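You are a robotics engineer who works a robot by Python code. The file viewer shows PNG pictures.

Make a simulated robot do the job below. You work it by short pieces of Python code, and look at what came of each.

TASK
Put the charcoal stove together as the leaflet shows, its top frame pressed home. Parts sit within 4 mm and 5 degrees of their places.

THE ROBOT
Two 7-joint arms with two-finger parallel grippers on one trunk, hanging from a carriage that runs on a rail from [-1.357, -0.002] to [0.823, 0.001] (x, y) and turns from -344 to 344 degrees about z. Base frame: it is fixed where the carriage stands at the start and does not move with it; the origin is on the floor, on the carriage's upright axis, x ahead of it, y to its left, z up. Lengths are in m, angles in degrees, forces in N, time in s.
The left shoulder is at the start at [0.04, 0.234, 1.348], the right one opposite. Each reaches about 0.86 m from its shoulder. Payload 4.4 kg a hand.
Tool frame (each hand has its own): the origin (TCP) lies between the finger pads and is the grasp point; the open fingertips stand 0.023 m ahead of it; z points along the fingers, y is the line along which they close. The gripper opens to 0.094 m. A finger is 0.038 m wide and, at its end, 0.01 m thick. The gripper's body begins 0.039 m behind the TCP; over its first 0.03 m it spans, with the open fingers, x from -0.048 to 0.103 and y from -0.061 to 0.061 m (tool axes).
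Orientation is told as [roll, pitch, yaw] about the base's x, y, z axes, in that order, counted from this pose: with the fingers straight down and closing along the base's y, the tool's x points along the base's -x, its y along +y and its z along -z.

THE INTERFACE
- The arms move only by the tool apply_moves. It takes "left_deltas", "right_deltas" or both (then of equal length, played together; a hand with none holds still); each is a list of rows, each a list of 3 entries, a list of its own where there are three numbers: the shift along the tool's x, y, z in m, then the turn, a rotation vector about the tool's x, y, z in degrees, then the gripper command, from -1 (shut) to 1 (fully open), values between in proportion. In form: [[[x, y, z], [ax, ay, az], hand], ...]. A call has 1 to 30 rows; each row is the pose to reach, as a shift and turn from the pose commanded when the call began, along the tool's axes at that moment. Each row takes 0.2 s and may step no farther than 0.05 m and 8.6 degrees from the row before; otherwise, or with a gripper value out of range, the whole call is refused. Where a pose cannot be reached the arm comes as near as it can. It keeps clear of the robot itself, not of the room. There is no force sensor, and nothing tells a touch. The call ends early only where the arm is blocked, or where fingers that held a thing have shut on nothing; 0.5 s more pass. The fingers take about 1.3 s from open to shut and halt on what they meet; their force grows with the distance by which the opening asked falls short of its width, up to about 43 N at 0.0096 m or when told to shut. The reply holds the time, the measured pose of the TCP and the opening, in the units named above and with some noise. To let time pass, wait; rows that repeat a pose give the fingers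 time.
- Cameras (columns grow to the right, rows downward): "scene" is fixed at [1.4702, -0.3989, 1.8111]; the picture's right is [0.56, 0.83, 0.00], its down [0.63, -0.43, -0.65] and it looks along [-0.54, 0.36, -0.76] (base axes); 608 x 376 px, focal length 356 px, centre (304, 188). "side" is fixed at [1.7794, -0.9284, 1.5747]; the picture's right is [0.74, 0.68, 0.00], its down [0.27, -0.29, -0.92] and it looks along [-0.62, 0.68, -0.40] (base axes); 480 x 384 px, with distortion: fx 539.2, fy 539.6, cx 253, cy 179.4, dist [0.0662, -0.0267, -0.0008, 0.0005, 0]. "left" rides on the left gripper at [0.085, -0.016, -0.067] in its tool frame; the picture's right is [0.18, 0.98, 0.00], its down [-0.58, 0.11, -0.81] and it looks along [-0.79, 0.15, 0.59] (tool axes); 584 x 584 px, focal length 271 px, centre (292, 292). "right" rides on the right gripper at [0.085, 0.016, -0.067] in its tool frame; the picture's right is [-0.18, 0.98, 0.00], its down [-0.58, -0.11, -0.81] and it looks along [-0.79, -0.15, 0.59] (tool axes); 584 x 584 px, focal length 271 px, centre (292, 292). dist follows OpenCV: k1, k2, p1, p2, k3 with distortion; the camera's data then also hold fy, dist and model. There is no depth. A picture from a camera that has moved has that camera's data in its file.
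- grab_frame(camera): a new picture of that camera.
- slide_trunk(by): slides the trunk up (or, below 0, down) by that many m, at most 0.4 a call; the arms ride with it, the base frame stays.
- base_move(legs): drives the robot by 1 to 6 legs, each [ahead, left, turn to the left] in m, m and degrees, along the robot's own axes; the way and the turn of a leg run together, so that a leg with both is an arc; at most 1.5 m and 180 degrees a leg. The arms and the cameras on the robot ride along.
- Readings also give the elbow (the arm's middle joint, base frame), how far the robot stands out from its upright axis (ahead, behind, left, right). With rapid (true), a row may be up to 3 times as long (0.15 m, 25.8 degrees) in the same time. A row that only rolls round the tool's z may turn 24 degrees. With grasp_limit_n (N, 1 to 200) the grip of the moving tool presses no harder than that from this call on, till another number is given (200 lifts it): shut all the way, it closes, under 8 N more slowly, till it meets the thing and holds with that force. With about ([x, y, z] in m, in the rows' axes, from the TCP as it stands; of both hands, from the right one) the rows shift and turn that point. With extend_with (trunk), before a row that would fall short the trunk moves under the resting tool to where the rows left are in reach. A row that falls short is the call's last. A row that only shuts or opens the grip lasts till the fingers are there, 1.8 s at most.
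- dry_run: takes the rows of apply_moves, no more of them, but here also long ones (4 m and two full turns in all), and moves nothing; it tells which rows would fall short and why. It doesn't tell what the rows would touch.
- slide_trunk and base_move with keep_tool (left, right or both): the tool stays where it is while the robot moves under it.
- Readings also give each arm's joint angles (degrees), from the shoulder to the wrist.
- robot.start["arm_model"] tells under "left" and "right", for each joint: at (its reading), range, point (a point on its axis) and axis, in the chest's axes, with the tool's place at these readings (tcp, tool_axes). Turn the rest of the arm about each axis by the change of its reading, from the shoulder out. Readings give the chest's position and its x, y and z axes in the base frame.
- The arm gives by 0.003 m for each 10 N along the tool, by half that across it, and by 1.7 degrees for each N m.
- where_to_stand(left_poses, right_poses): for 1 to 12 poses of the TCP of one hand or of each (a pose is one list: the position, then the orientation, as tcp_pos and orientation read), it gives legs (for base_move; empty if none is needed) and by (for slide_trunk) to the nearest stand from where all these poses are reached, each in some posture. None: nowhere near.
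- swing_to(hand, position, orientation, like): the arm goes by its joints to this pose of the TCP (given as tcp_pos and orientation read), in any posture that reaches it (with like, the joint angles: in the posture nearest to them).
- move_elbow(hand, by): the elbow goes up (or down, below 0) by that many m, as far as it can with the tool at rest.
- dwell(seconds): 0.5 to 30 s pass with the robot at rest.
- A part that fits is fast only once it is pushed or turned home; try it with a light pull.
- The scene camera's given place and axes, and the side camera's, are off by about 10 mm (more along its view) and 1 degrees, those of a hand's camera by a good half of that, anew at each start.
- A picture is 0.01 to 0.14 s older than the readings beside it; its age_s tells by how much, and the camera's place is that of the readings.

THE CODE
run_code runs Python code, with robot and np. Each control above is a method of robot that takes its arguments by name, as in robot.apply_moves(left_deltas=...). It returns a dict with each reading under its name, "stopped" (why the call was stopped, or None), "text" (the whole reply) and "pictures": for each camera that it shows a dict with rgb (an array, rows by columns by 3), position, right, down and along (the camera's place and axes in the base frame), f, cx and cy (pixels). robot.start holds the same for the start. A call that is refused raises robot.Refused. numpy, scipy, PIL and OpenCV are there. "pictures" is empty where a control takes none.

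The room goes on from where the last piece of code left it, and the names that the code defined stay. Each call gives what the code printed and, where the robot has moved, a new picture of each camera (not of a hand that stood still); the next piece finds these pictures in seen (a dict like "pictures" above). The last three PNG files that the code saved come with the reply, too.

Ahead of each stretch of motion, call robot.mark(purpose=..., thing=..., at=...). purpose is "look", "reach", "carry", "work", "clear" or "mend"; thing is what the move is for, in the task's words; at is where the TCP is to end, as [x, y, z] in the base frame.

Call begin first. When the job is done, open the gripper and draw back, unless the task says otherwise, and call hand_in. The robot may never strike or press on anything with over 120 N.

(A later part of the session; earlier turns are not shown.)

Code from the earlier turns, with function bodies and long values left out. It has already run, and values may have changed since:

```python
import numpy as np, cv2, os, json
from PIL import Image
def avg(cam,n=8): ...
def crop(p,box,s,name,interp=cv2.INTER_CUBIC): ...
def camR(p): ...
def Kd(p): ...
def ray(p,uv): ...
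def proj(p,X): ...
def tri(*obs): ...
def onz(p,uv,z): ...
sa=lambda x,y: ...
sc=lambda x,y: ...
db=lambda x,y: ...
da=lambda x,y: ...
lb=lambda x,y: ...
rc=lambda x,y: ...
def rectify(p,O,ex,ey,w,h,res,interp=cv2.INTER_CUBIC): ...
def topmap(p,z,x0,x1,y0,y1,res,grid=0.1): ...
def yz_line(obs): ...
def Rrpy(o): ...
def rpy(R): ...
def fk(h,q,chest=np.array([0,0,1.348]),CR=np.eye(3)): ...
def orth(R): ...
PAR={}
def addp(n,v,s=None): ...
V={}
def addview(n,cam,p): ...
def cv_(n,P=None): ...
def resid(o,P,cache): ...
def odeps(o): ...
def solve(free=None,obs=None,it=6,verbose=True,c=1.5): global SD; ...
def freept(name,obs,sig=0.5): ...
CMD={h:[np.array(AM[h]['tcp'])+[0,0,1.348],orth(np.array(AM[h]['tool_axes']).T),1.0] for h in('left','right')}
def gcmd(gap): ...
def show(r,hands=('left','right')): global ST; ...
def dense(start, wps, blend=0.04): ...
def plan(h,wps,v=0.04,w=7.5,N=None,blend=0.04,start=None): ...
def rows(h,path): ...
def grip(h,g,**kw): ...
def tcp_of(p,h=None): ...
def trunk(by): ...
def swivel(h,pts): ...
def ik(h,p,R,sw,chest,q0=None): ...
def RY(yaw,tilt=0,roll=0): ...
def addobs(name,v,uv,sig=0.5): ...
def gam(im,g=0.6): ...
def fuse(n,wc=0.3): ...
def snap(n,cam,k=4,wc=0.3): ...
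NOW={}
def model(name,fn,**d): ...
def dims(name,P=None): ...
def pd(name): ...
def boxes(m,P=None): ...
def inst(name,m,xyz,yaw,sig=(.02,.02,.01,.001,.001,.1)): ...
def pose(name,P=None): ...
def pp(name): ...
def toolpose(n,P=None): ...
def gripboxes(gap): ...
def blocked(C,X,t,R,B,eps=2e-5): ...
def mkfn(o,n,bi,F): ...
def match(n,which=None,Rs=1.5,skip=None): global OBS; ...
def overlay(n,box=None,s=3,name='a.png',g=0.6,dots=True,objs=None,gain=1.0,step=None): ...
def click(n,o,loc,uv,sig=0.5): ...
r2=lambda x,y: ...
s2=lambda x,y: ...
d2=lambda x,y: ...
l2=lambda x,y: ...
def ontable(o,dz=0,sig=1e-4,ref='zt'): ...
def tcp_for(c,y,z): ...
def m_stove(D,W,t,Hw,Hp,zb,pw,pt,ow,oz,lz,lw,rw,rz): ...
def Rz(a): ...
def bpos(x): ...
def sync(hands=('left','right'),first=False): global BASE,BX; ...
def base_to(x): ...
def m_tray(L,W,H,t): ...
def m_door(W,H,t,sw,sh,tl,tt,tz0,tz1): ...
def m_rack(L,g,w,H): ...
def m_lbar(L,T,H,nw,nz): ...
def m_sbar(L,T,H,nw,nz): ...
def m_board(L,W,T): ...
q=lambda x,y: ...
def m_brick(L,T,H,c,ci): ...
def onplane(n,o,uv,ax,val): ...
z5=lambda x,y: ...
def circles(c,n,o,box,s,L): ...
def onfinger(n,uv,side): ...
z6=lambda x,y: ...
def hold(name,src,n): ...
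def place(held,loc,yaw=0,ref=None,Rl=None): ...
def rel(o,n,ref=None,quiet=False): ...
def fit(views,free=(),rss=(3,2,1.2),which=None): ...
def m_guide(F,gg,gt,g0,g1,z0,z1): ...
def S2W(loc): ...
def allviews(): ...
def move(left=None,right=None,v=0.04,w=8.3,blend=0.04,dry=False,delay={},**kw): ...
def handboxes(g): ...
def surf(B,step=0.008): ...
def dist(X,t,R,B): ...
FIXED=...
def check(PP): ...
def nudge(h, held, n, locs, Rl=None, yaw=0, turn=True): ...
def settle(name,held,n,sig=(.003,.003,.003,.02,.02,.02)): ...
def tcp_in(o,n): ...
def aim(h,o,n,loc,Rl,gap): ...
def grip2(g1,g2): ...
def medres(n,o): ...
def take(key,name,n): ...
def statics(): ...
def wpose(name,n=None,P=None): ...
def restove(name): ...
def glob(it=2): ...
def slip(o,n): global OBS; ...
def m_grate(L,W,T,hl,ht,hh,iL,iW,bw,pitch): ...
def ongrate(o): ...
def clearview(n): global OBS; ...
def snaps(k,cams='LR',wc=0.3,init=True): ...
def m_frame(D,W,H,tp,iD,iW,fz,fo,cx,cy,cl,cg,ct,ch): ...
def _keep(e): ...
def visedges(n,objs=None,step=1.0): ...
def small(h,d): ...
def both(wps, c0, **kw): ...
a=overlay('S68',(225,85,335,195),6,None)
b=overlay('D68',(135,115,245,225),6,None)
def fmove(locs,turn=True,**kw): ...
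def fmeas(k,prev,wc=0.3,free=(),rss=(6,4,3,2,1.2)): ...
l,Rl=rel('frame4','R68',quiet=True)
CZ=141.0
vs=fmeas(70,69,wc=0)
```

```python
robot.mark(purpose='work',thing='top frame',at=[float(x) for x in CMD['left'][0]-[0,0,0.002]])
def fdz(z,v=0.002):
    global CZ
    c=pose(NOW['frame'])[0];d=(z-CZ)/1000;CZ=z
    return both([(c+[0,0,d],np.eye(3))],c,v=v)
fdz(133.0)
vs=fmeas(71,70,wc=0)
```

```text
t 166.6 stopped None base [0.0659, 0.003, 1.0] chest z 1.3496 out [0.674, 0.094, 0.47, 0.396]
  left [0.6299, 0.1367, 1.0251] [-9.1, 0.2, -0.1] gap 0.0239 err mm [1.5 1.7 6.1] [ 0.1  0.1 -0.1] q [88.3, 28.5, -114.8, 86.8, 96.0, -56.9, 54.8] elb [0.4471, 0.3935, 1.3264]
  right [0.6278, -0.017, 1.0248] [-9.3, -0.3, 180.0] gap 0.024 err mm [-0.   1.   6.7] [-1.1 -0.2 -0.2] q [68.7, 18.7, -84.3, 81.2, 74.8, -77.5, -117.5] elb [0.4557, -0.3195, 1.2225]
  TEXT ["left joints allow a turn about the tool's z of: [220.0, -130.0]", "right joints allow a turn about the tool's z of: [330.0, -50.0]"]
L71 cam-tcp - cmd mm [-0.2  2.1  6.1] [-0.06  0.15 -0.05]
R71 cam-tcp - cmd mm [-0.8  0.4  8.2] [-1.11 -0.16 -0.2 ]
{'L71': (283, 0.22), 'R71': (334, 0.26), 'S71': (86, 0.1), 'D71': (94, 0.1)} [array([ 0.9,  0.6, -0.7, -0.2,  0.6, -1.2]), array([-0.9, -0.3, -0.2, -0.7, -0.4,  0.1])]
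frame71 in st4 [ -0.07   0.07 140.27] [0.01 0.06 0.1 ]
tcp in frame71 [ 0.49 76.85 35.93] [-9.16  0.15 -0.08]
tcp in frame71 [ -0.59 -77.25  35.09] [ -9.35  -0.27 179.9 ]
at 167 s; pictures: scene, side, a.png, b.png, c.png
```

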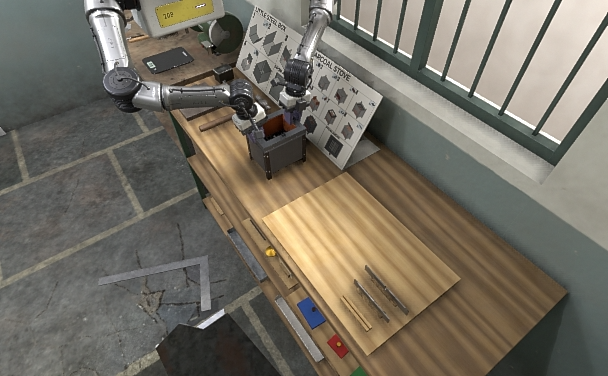

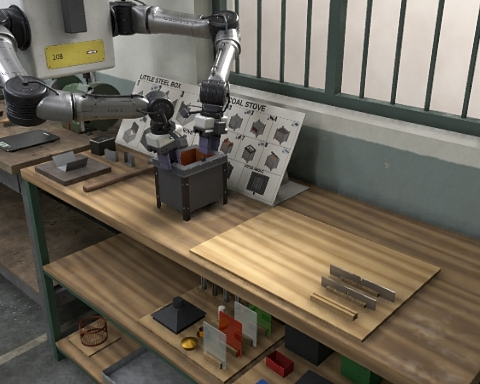

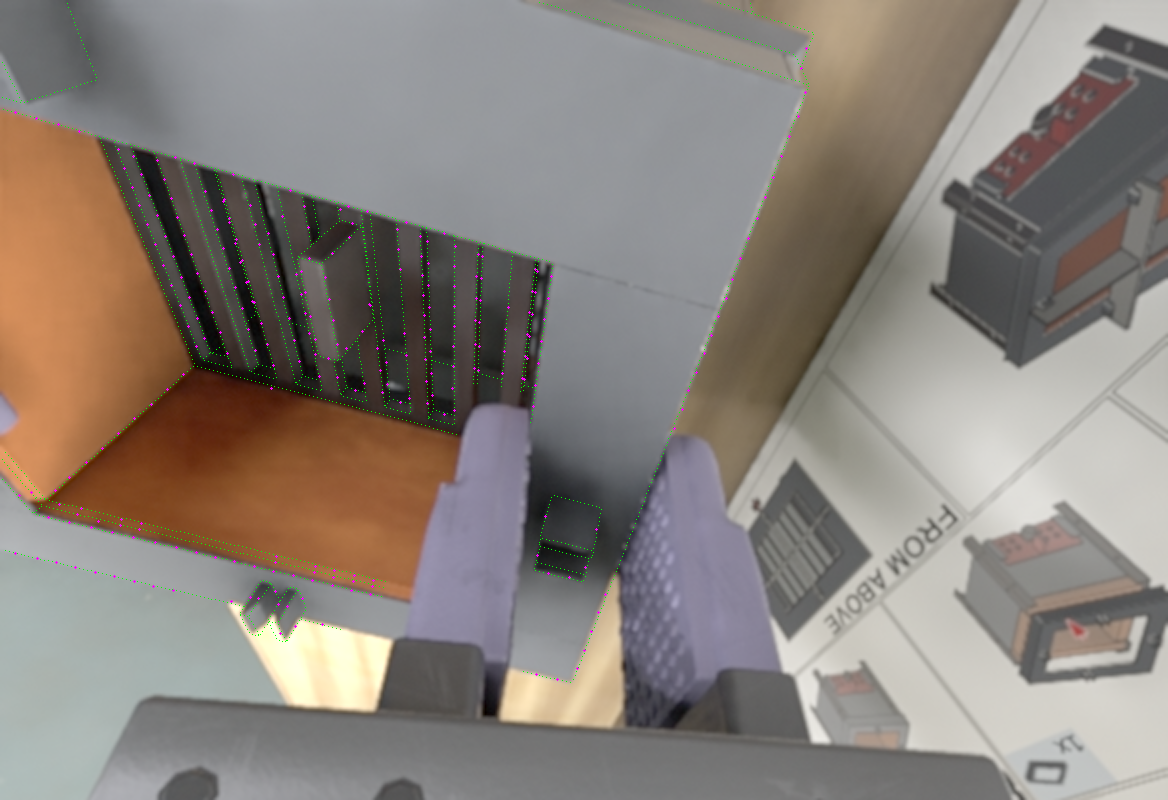

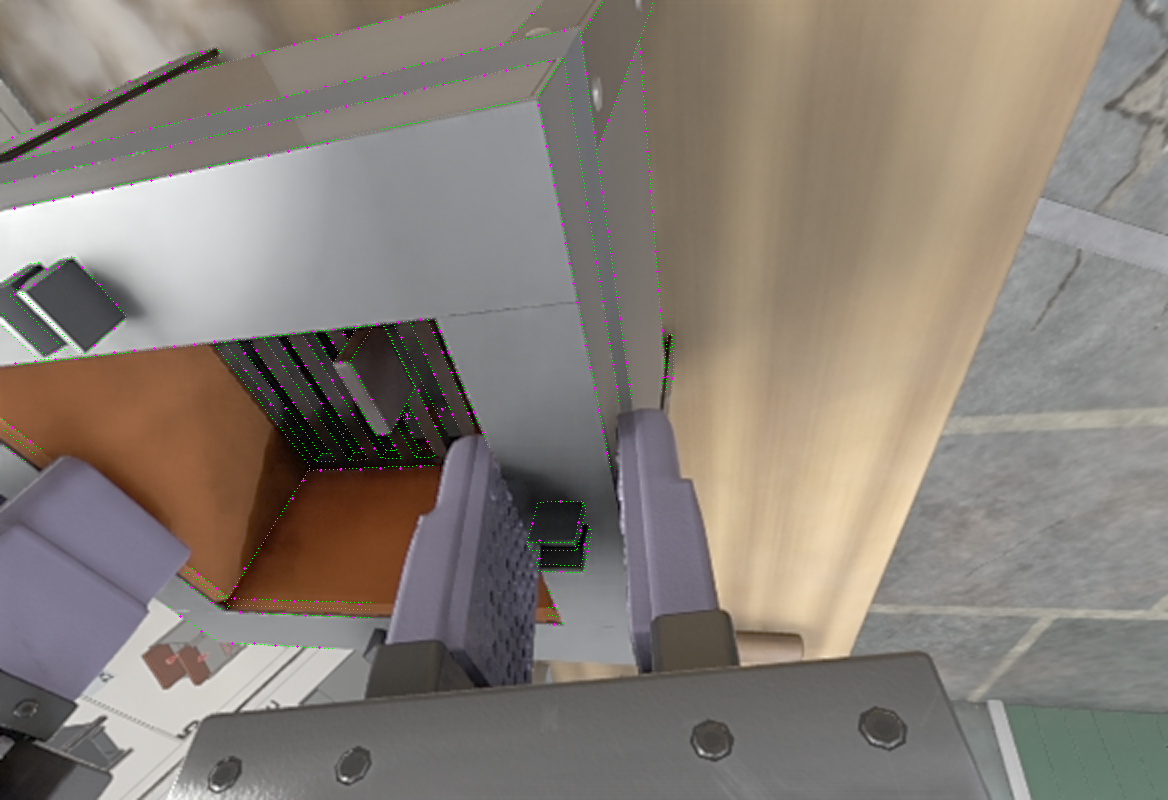

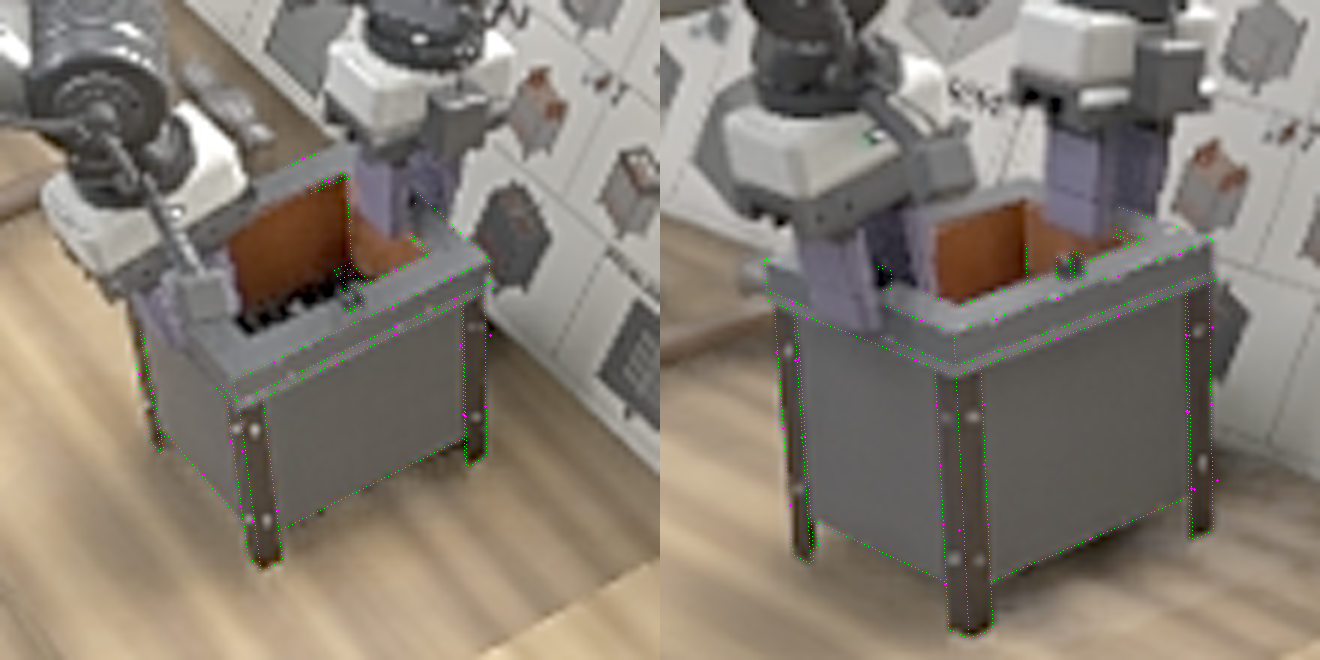

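```python
fdz(142.5,v=0.003)
vs=fmeas(72,71,wc=0)
def shift(a,b,box):
    x0,y0,x1,y1=box;A=cv2.cvtColor(V[a]['f32'][y0:y1,x0:x1],cv2.COLOR_RGB2GRAY);B=cv2.cvtColor(V[b]['f32'][y0:y1,x0:x1],cv2.COLOR_RGB2GRAY)
    w=np.eye(2,3,dtype=np.float32);cc,w=cv2.findTransformECC(A,B,w,cv2.MOTION_TRANSLATION,(3,100,1e-6),None,3);return np.round(w[:,2],2),round(cc,3)
for a in ('70','72'):
    print(a,shift('L71','L'+a,(110,115,230,175)),shift('R71','R'+a,(150,175,215,228)),shift('L71','L'+a,(440,50,580,320)))
```

```text
t 168.4 stopped None base [0.0659, 0.003, 0.9] chest z 1.3494 out [0.674, 0.094, 0.47, 0.397]
  left [0.6288, 0.1349, 1.0287] [-9.0, 0.1, -0.2] gap 0.0239 err mm [ 0.4 -0.1  0.2] [ 0.2  0.  -0.2] q [88.6, 28.5, -114.6, 86.9, 96.0, -57.3, 54.9] elb [0.4485, 0.3935, 1.3287]
  right [0.6283, -0.0179, 1.028] [-9.4, -0.2, 179.9] gap 0.0241 err mm [0.5 0.1 0.4] [-1.  -0.3 -0.3] q [68.8, 18.8, -84.0, 81.5, 74.9, -77.7, -117.4] elb [0.4567, -0.3191, 1.2198]
  TEXT ["left joints allow a turn about the tool's z of: [220.0, -130.0]", "right joints allow a turn about the tool's z of: [330.0, -50.0]"]
L72 cam-tcp - cmd mm [0.7 2.6 0.4] [ 0.24  0.08 -0.17]
R72 cam-tcp - cmd mm [-1.   0.9  0.9] [-0.92 -0.23 -0.28]
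{'L72': (336, 0.22), 'R72': (364, 0.27), 'S72': (82, 0.11), 'D72': (96, 0.1)} [array([ 1.3,  0.5, -0.2, -0.5,  1.2, -1.7]), array([-0.5, -0.5,  0.2, -1.1, -0.9, -0.1])]
frame72 in st4 [  0.01  -0.41 142.89] [ 0.22 -0.05 -0.05]
tcp in frame72 [ 0.2  76.82 36.17] [-9.17  0.15  0.01]
tcp in frame72 [ -0.5  -77.3   35.26] [ -9.32  -0.32 179.96]
70 (array([ 1.63, -0.6 ], dtype=float32), 0.95) (array([ 0.6 , -0.69], dtype=float32), 0.991) (array([-0.26, -1.87], dtype=float32), 0.998)
72 (array([ 2.95, -0.66], dtype=float32), 0.91) (array([ 1.31, -2.53], dtype=float32), 0.985) (array([-0.71, -3.81], dtype=float32), 0.995)
at 168 s; pictures: scene, left, side, a.png, b.png, c.png
```

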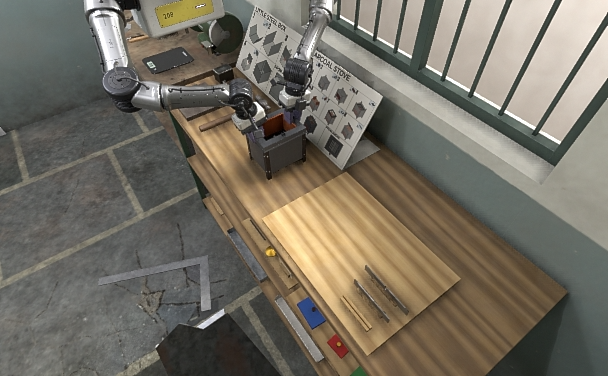

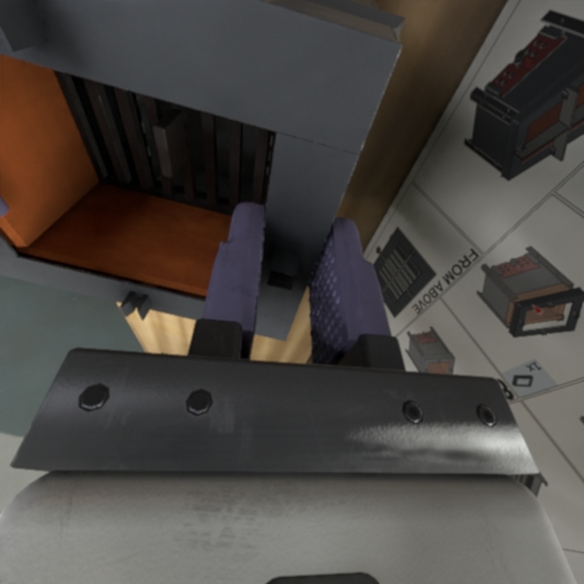

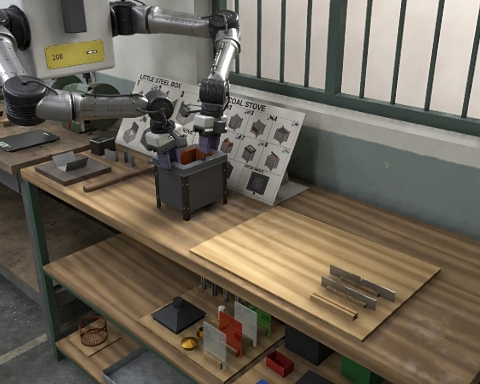

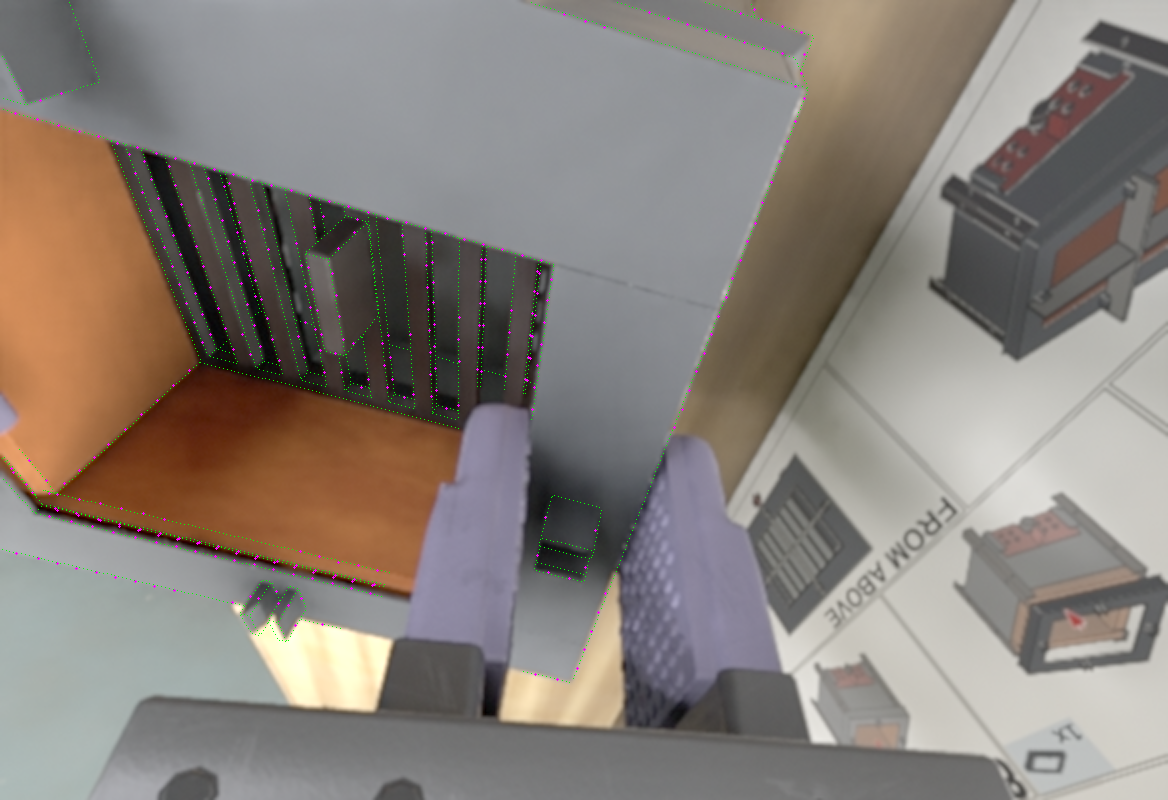

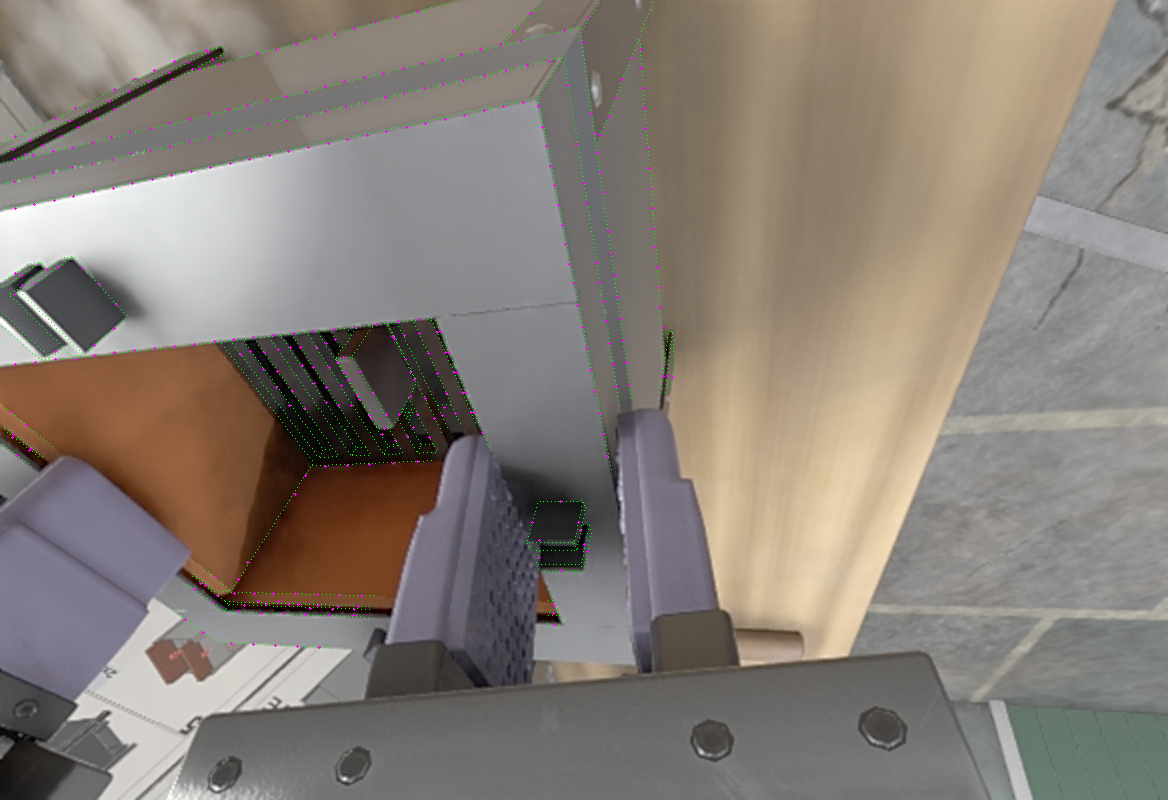

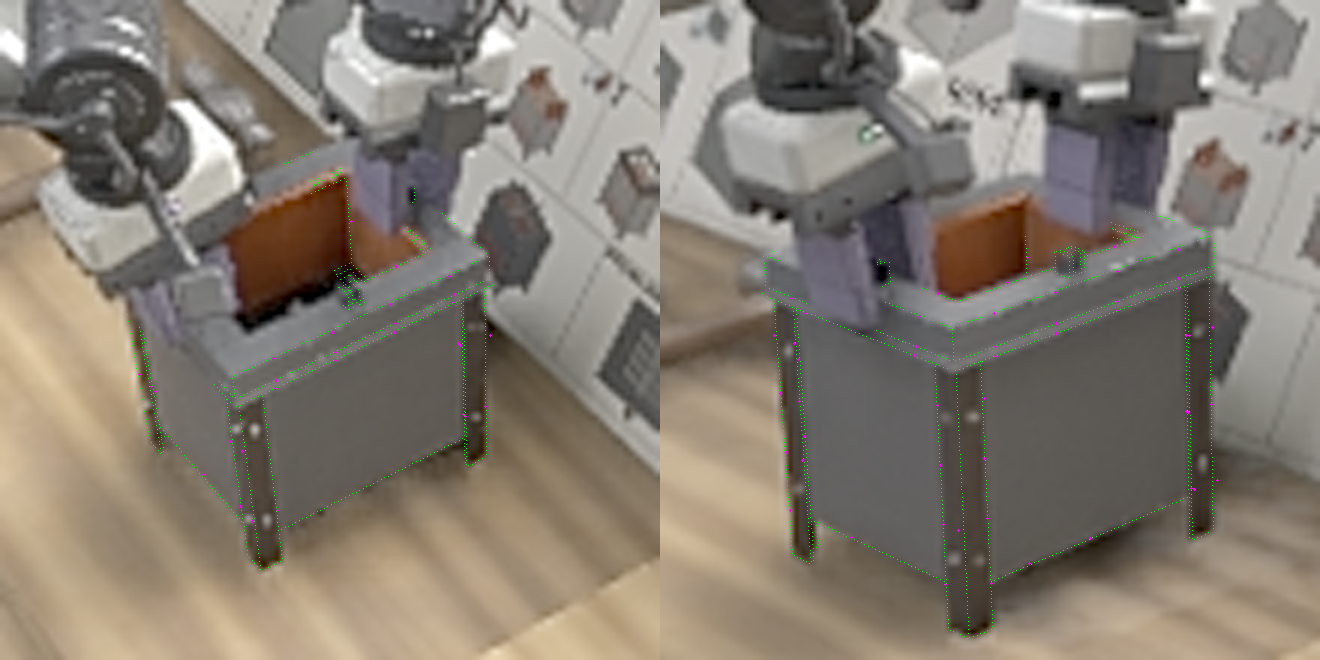

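```python
print(FIXED['leaflets'])
print(V['L71'].keys())
def crop(n,box,s=6,gain=1.5): return overlay(n,box,s,None,objs=[],gain=gain)
Image.fromarray(np.vstack([np.hstack([crop('L%d'%k,(0,225,110,285)),crop('R%d'%k,(85,275,195,335))]) for k in (69,70,71,72)])).save('a.png')
Image.fromarray(np.hstack([crop('R%d'%k,(250,0,345,130),5,1.3) for k in (70,71,72)])).save('b.png')
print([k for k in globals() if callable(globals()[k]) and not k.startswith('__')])
```

```text
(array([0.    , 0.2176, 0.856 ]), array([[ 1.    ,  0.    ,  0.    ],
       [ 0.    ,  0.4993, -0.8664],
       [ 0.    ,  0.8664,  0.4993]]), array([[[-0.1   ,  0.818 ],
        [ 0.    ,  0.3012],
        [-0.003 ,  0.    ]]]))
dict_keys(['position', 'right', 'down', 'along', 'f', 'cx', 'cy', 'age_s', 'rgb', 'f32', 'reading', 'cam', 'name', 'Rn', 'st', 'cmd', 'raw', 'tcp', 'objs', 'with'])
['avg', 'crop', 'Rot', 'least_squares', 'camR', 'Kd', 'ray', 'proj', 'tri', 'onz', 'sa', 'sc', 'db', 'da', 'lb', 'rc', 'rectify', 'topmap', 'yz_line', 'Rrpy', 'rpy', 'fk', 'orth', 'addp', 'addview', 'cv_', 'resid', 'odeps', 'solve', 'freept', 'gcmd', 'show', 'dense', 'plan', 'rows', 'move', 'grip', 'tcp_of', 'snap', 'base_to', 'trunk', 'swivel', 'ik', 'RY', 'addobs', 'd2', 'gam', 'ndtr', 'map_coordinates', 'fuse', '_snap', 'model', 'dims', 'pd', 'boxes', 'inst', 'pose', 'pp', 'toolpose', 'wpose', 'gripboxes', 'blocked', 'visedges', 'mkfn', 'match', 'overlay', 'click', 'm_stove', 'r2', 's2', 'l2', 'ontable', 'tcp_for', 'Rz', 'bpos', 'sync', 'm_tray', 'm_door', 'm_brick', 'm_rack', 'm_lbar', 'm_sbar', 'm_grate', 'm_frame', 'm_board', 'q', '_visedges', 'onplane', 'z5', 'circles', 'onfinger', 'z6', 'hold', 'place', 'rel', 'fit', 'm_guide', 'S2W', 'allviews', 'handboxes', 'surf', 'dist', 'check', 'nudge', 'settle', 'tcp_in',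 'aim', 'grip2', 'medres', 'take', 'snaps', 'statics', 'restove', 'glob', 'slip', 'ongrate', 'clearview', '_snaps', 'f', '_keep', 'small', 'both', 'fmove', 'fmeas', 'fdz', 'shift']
at 168 s; pictures: a.png, b.png
```

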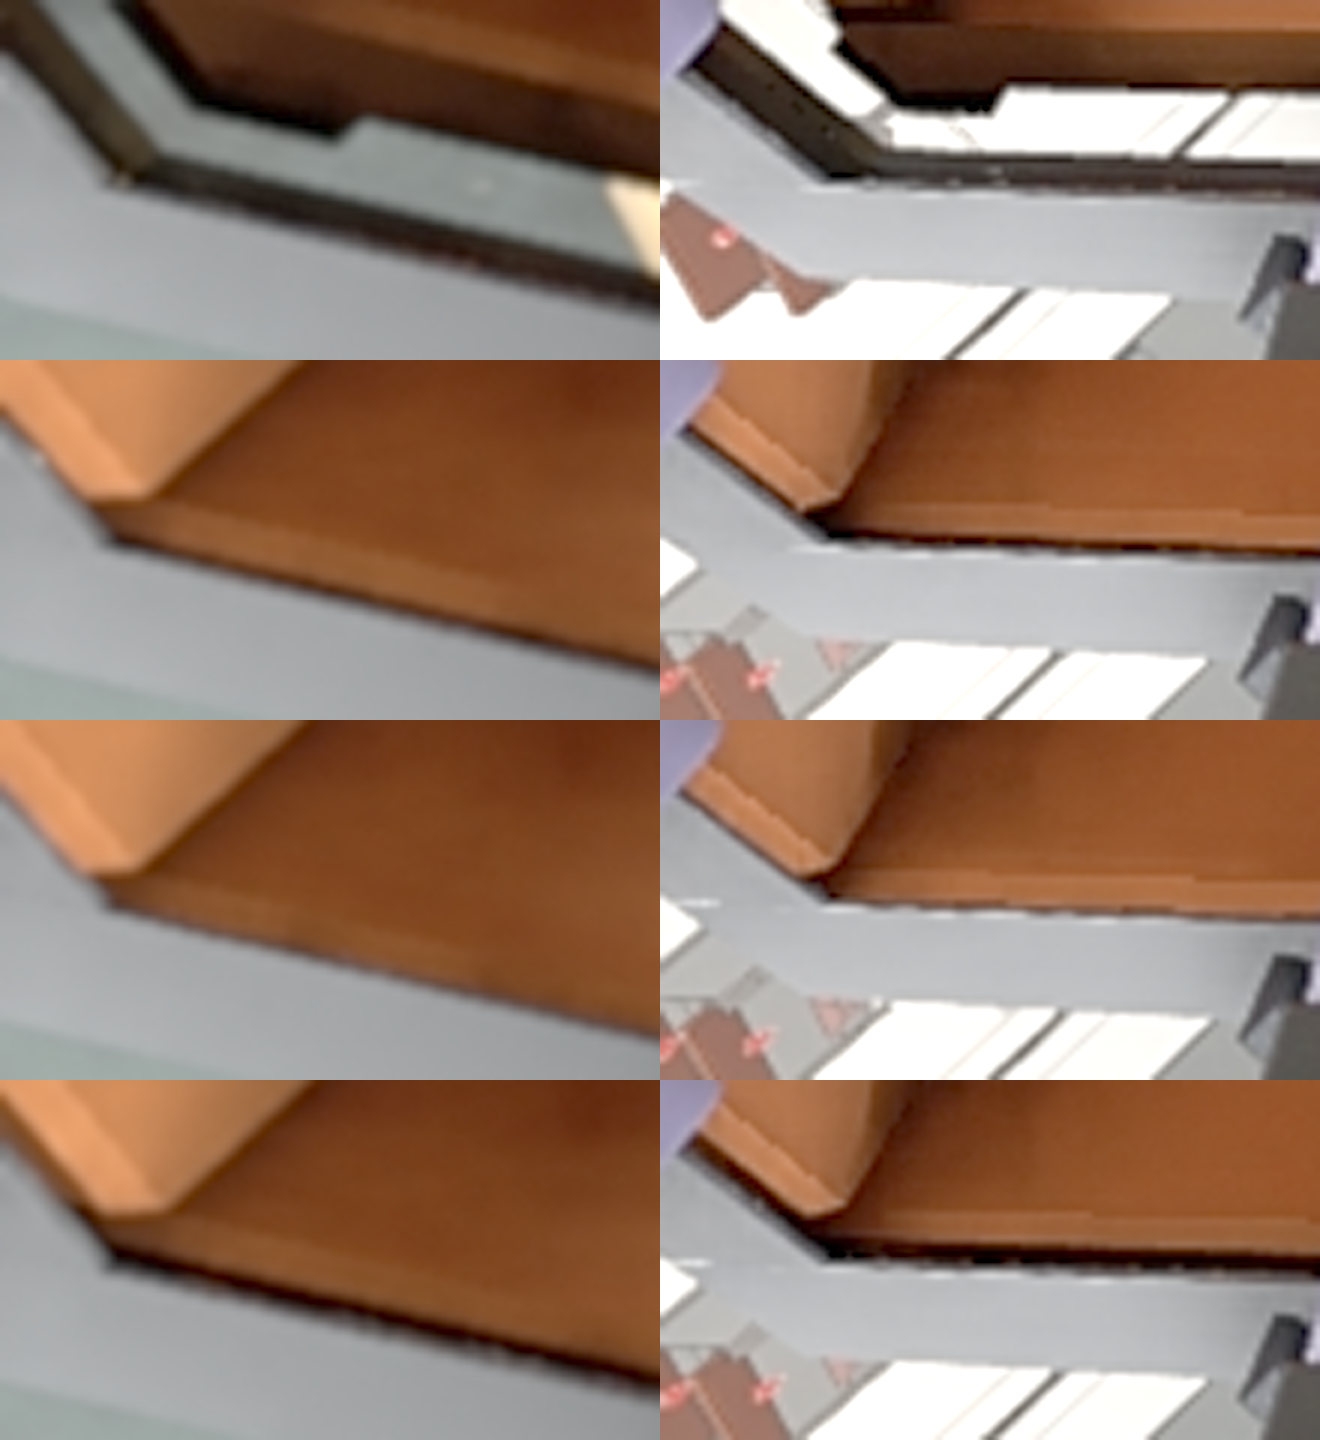

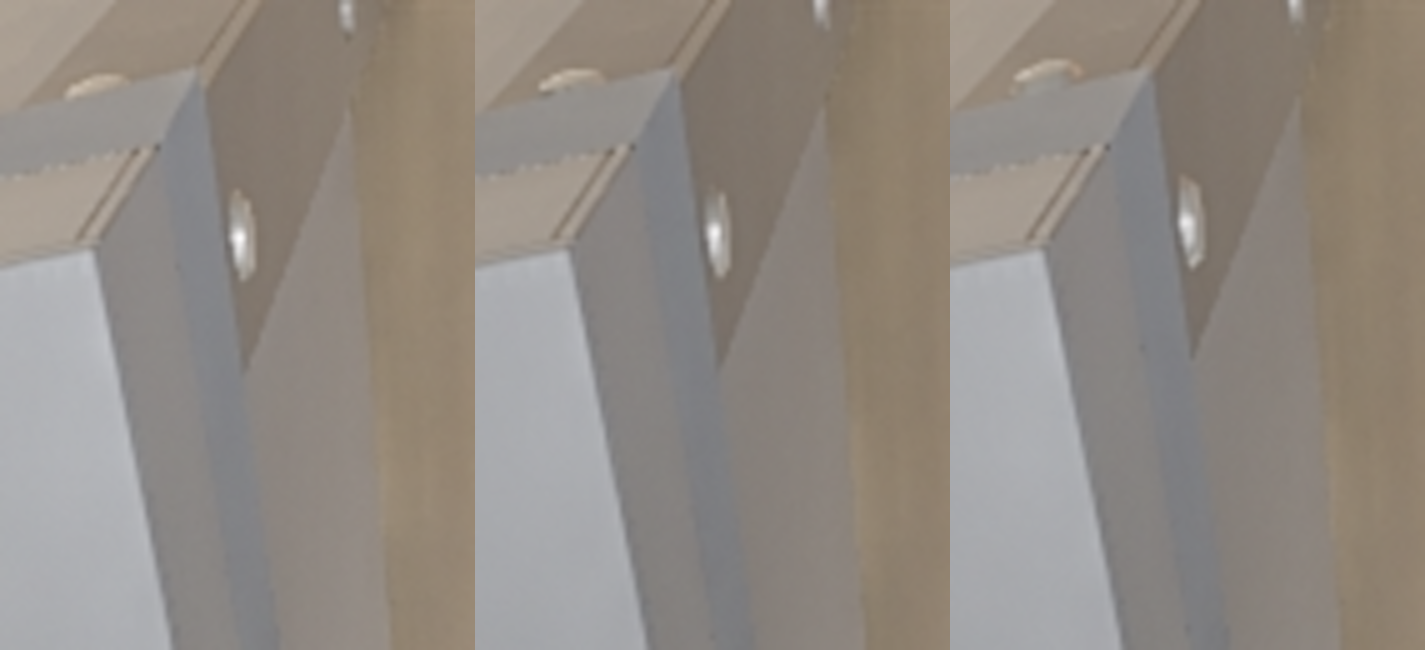

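```python
robot.mark(purpose='work',thing='top frame',at=[0.6286,0.136,1.0255])
fdz(165.0,v=0.010)
vs=fmeas(73,72,wc=0.3)
l,Rl=rel(NOW['frame'],'R73',quiet=True)
assert np.abs(l[:2]).max()<0.0009
fdz(141.0,v=0.005)
fdz(128.3,v=0.003)
vs=fmeas(74,73,wc=0)
print(shift('L71','L74',(440,50,580,320)),shift('R71','R74',(150,175,215,228)))
```

```text
t 169.7 stopped None base [0.0659, 0.003, 1.0] chest z 1.3494 out [0.673, 0.094, 0.473, 0.401]
  left [0.6296, 0.1357, 1.0498] [-9.3, 0.1, -0.1] gap 0.0239 err mm [ 1.2  0.7 -1.2] [-0.1  0.  -0.1] q [91.3, 29.1, -114.9, 88.7, 97.6, -58.1, 55.3] elb [0.4444, 0.398, 1.3433]
  right [0.6278, -0.0184, 1.0507] [-9.3, -0.1, 180.0] gap 0.0241 err mm [-0.  -0.4  0.6] [-1.1 -0.4 -0.2] q [70.5, 19.3, -83.2, 83.2, 75.9, -79.7, -116.4] elb [0.4601, -0.3218, 1.2334]
  TEXT ["left joints allow a turn about the tool's z of: [220.0, -130.0]", "right joints allow a turn about the tool's z of: [320.0, -50.0]"]
L73 cam-tcp - cmd mm [ 0.4  1.3 -0.3] [-0.07 -0.03 -0.01]
R73 cam-tcp - cmd mm [-1.7  0.5  1.3] [-1.12 -0.27 -0.27]
{'L73': (320, 0.32), 'R73': (372, 0.24), 'S73': (85, 0.14), 'D73': (101, 0.14)} [array([ 0.7,  0.4, -0.6, -1.2,  0.7, -1.3]), array([-0.2, -0.5, -0.1, -0.5, -0.5, -0. ])]
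frame73 in st4 [ -0.05  -0.9  165.16] [-0.03 -0.11  0.02]
tcp in frame73 [ 0.16 76.88 36.31] [-9.2   0.09  0.02]
tcp in frame73 [ -0.5  -77.38  35.22] [ -9.38  -0.27 179.94]
Traceback (most recent call last):
  File "code82", line 6, in <module>
    assert np.abs(l[:2]).max()<0.0009
           ^^^^^^^^^^^^^^^^^^^^^^^^^^
AssertionError
at 170 s; pictures: scene, right, left, side, a.png, b.png, c.png
```

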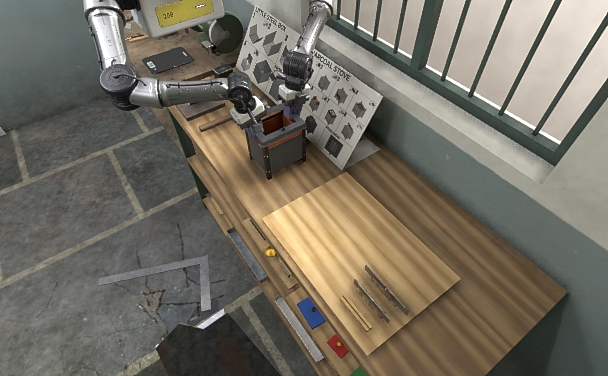

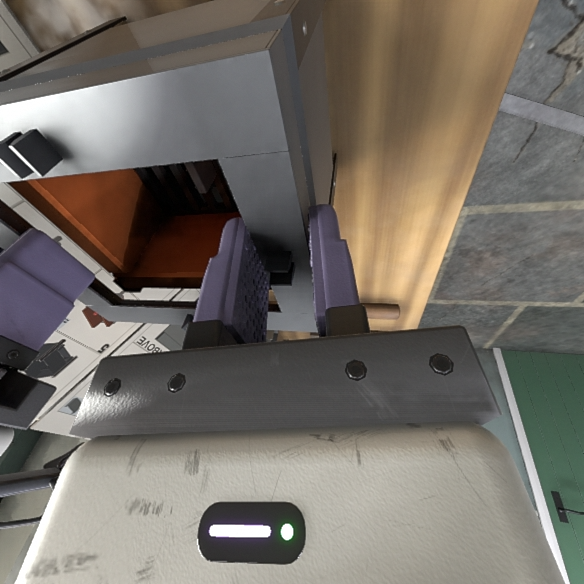

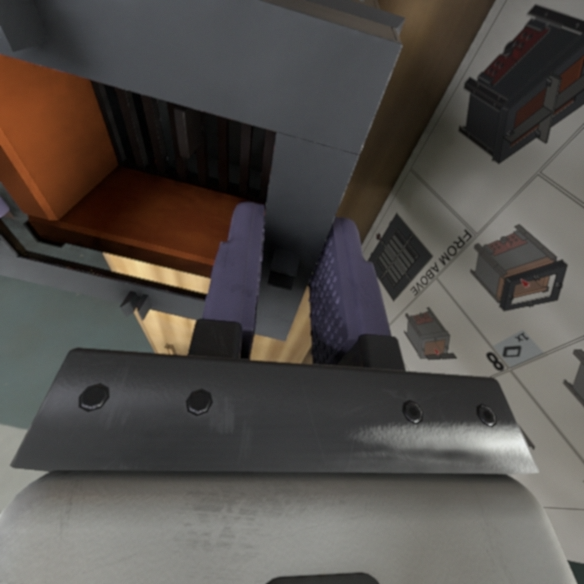

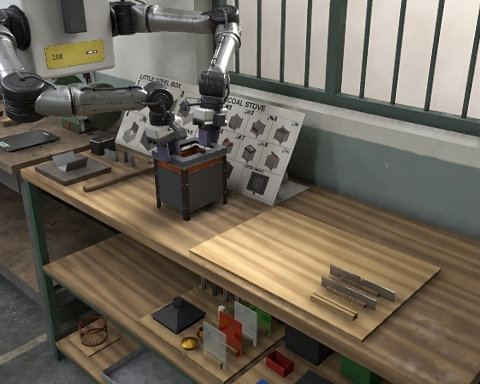

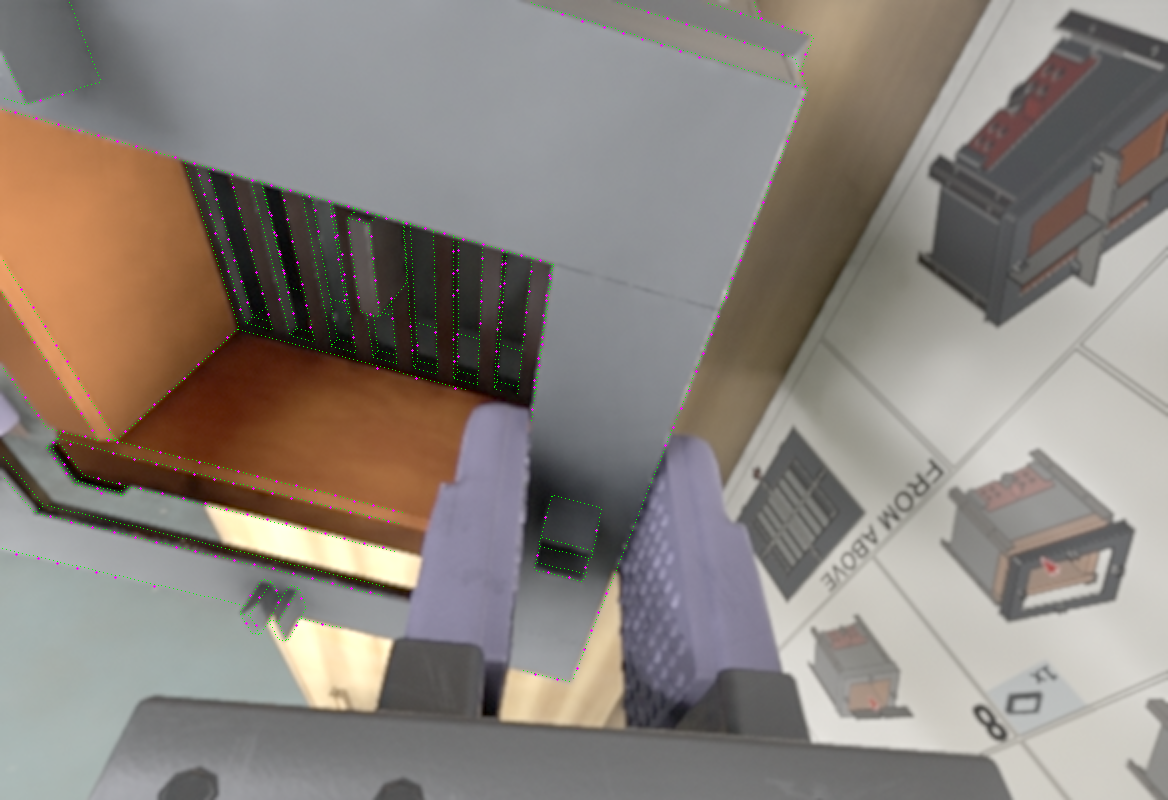

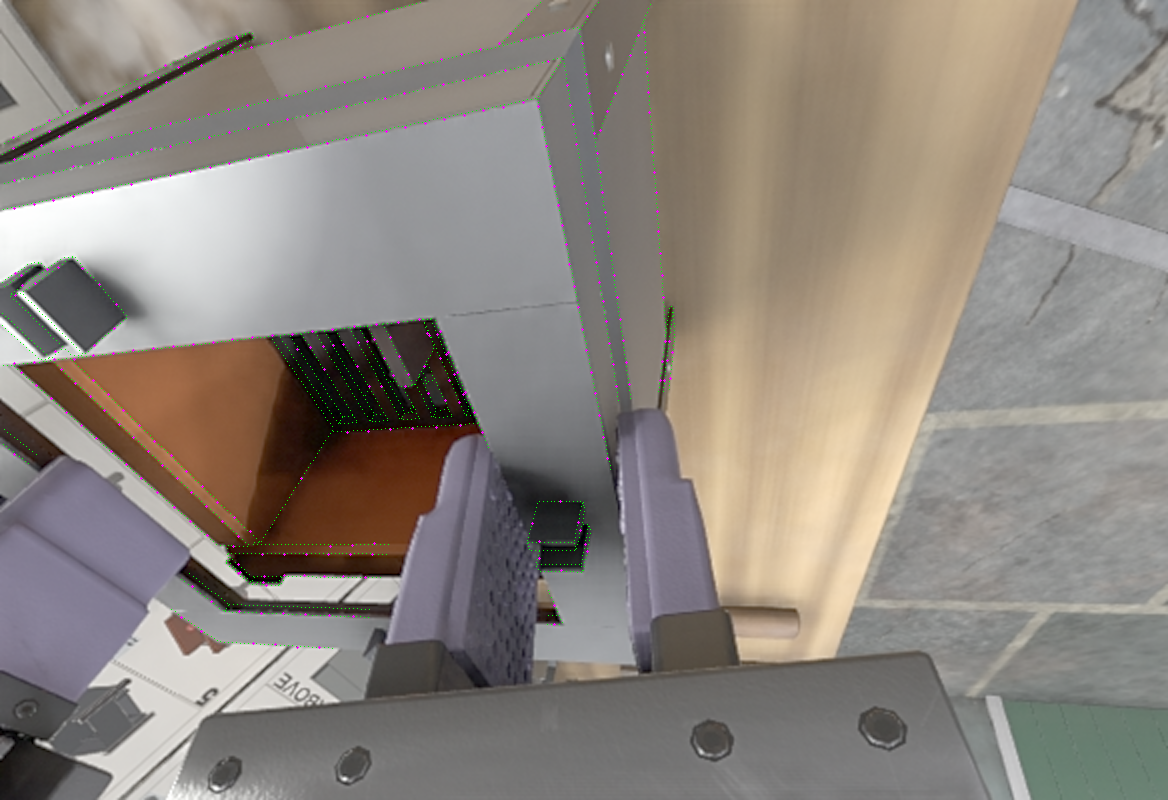

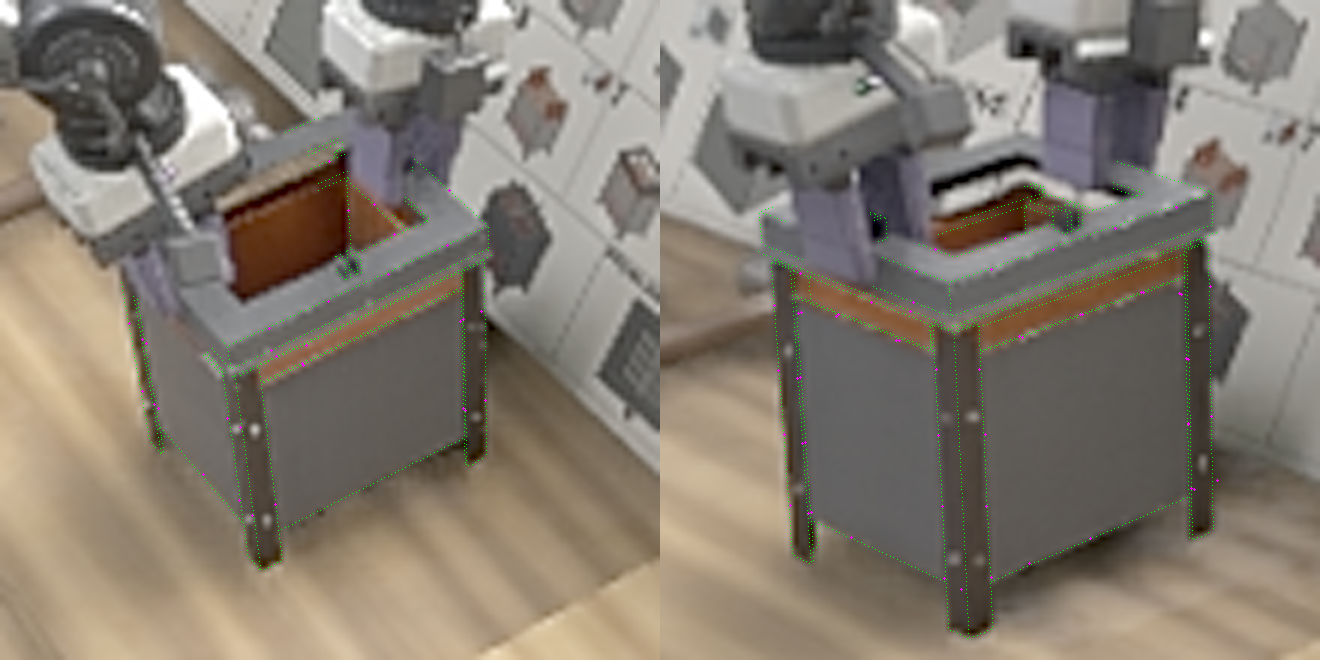

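```python
c=pose(NOW['frame'])[0]
both([(c+[0,0.0004,-0.004],np.eye(3)),(c+[0,0.0004,-0.0245],np.eye(3))],c,v=0.005);CZ=140.5
vs=fmeas(74,73,wc=0)
fdz(128.3,v=0.003)
vs=fmeas(75,74,wc=0)
for k in (74,75): print(k,shift('L71','L%d'%k,(440,50,580,320)),shift('R71','R%d'%k,(150,175,215,228)))
Image.fromarray(np.vstack([np.hstack([crop('L%d'%k,(0,225,110,285)),crop('R%d'%k,(85,275,195,335))]) for k in (71,74,75)])).save('a.png')
```

```text
t 171.7 stopped None base [0.0659, 0.003, 1.0] chest z 1.3495 out [0.673, 0.094, 0.47, 0.397]
  left [0.6297, 0.1353, 1.0269] [-9.3, 0.1, -0.1] gap 0.0239 err mm [ 1.3 -0.1  0.4] [-0.1  0.  -0.1] q [88.7, 28.4, -115.2, 86.9, 96.2, -56.6, 54.8] elb [0.4479, 0.3922, 1.3302]
  right [0.6291, -0.0165, 1.0262] [-9.3, -0.2, 180.0] gap 0.0241 err mm [1.3 1.1 0.6] [-1.1 -0.3 -0.2] q [68.6, 18.7, -83.9, 81.3, 74.5, -77.8, -117.4] elb [0.4583, -0.3206, 1.22]
  TEXT ["left joints allow a turn about the tool's z of: [220.0, -130.0]", "right joints allow a turn about the tool's z of: [330.0, -50.0]"]
L74 cam-tcp - cmd mm [-0.3  1.  -0.1] [-0.04  0.11 -0.07]
R74 cam-tcp - cmd mm [-1.3 -0.3  1.5] [-1.12 -0.23 -0.31]
{'L74': (305, 0.21), 'R74': (348, 0.27), 'S74': (83, 0.11), 'D74': (93, 0.1)} [array([ 1.7,  0.3, -0.5, -0.1,  1. , -0.9]), array([-0.2, -0.1,  0.5, -1.1, -0.2,  0.2])]
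frame74 in st4 [ -0.05  -0.29 141.15] [ 0.02 -0.02  0.02]
tcp in frame74 [ 0.21 76.85 36.1 ] [-9.21  0.16 -0.02]
tcp in frame74 [ -0.54 -77.3   35.21] [ -9.31  -0.28 179.92]
t 173.2 stopped None base [0.0714, 0.0006, 0.7] chest z 1.3498 out [0.674, 0.094, 0.47, 0.396]
  left [0.6292, 0.1371, 1.026] [-9.2, 0.2, -0.1] gap 0.024 err mm [ 0.8  1.7 11.7] [-0.   0.1 -0.1] q [88.4, 28.4, -115.0, 86.7, 96.1, -56.8, 54.7] elb [0.4481, 0.3924, 1.3278]
  right [0.6284, -0.017, 1.0241] [-9.3, -0.2, 180.1] gap 0.024 err mm [ 0.6  0.6 10.7] [-1.1 -0.3 -0.1] q [68.4, 18.6, -83.8, 81.1, 74.4, -77.8, -117.7] elb [0.4528, -0.3184, 1.2163]
  TEXT ["left joints allow a turn about the tool's z of: [220.0, -130.0]", "right joints allow a turn about the tool's z of: [330.0, -50.0]"]
L75 cam-tcp - cmd mm [-0.2  1.8 10.9] [ 0.04  0.07 -0.09]
R75 cam-tcp - cmd mm [-1.7  0.4 13.1] [-1.05 -0.22 -0.24]
{'L75': (333, 0.23), 'R75': (353, 0.23), 'S75': (85, 0.1), 'D75': (94, 0.1)} [array([ 0.7,  0.4, -0.3, -0.3,  1. , -1.1]), array([-0.9,  0.2, -0.1, -0.9, -0.2,  1. ])]
frame75 in st4 [ -0.07   0.16 140.25] [-0.01  0.   -0.  ]
tcp in frame75 [ 0.2  76.81 36.1 ] [-9.1   0.16  0.01]
tcp in frame75 [ -0.5  -77.27  35.07] [  -9.34   -0.27 -179.99]
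74 (array([ 0.45, -1.21], dtype=float32), 0.995) (array([ 0.09, -0.9 ], dtype=float32), 0.994)
75 (array([-0.11, -0.23], dtype=float32), 0.999) (array([-0.02, -0.03], dtype=float32), 0.999)
at 173 s; pictures: scene, right, left, side, b.png, c.png, a.png
```

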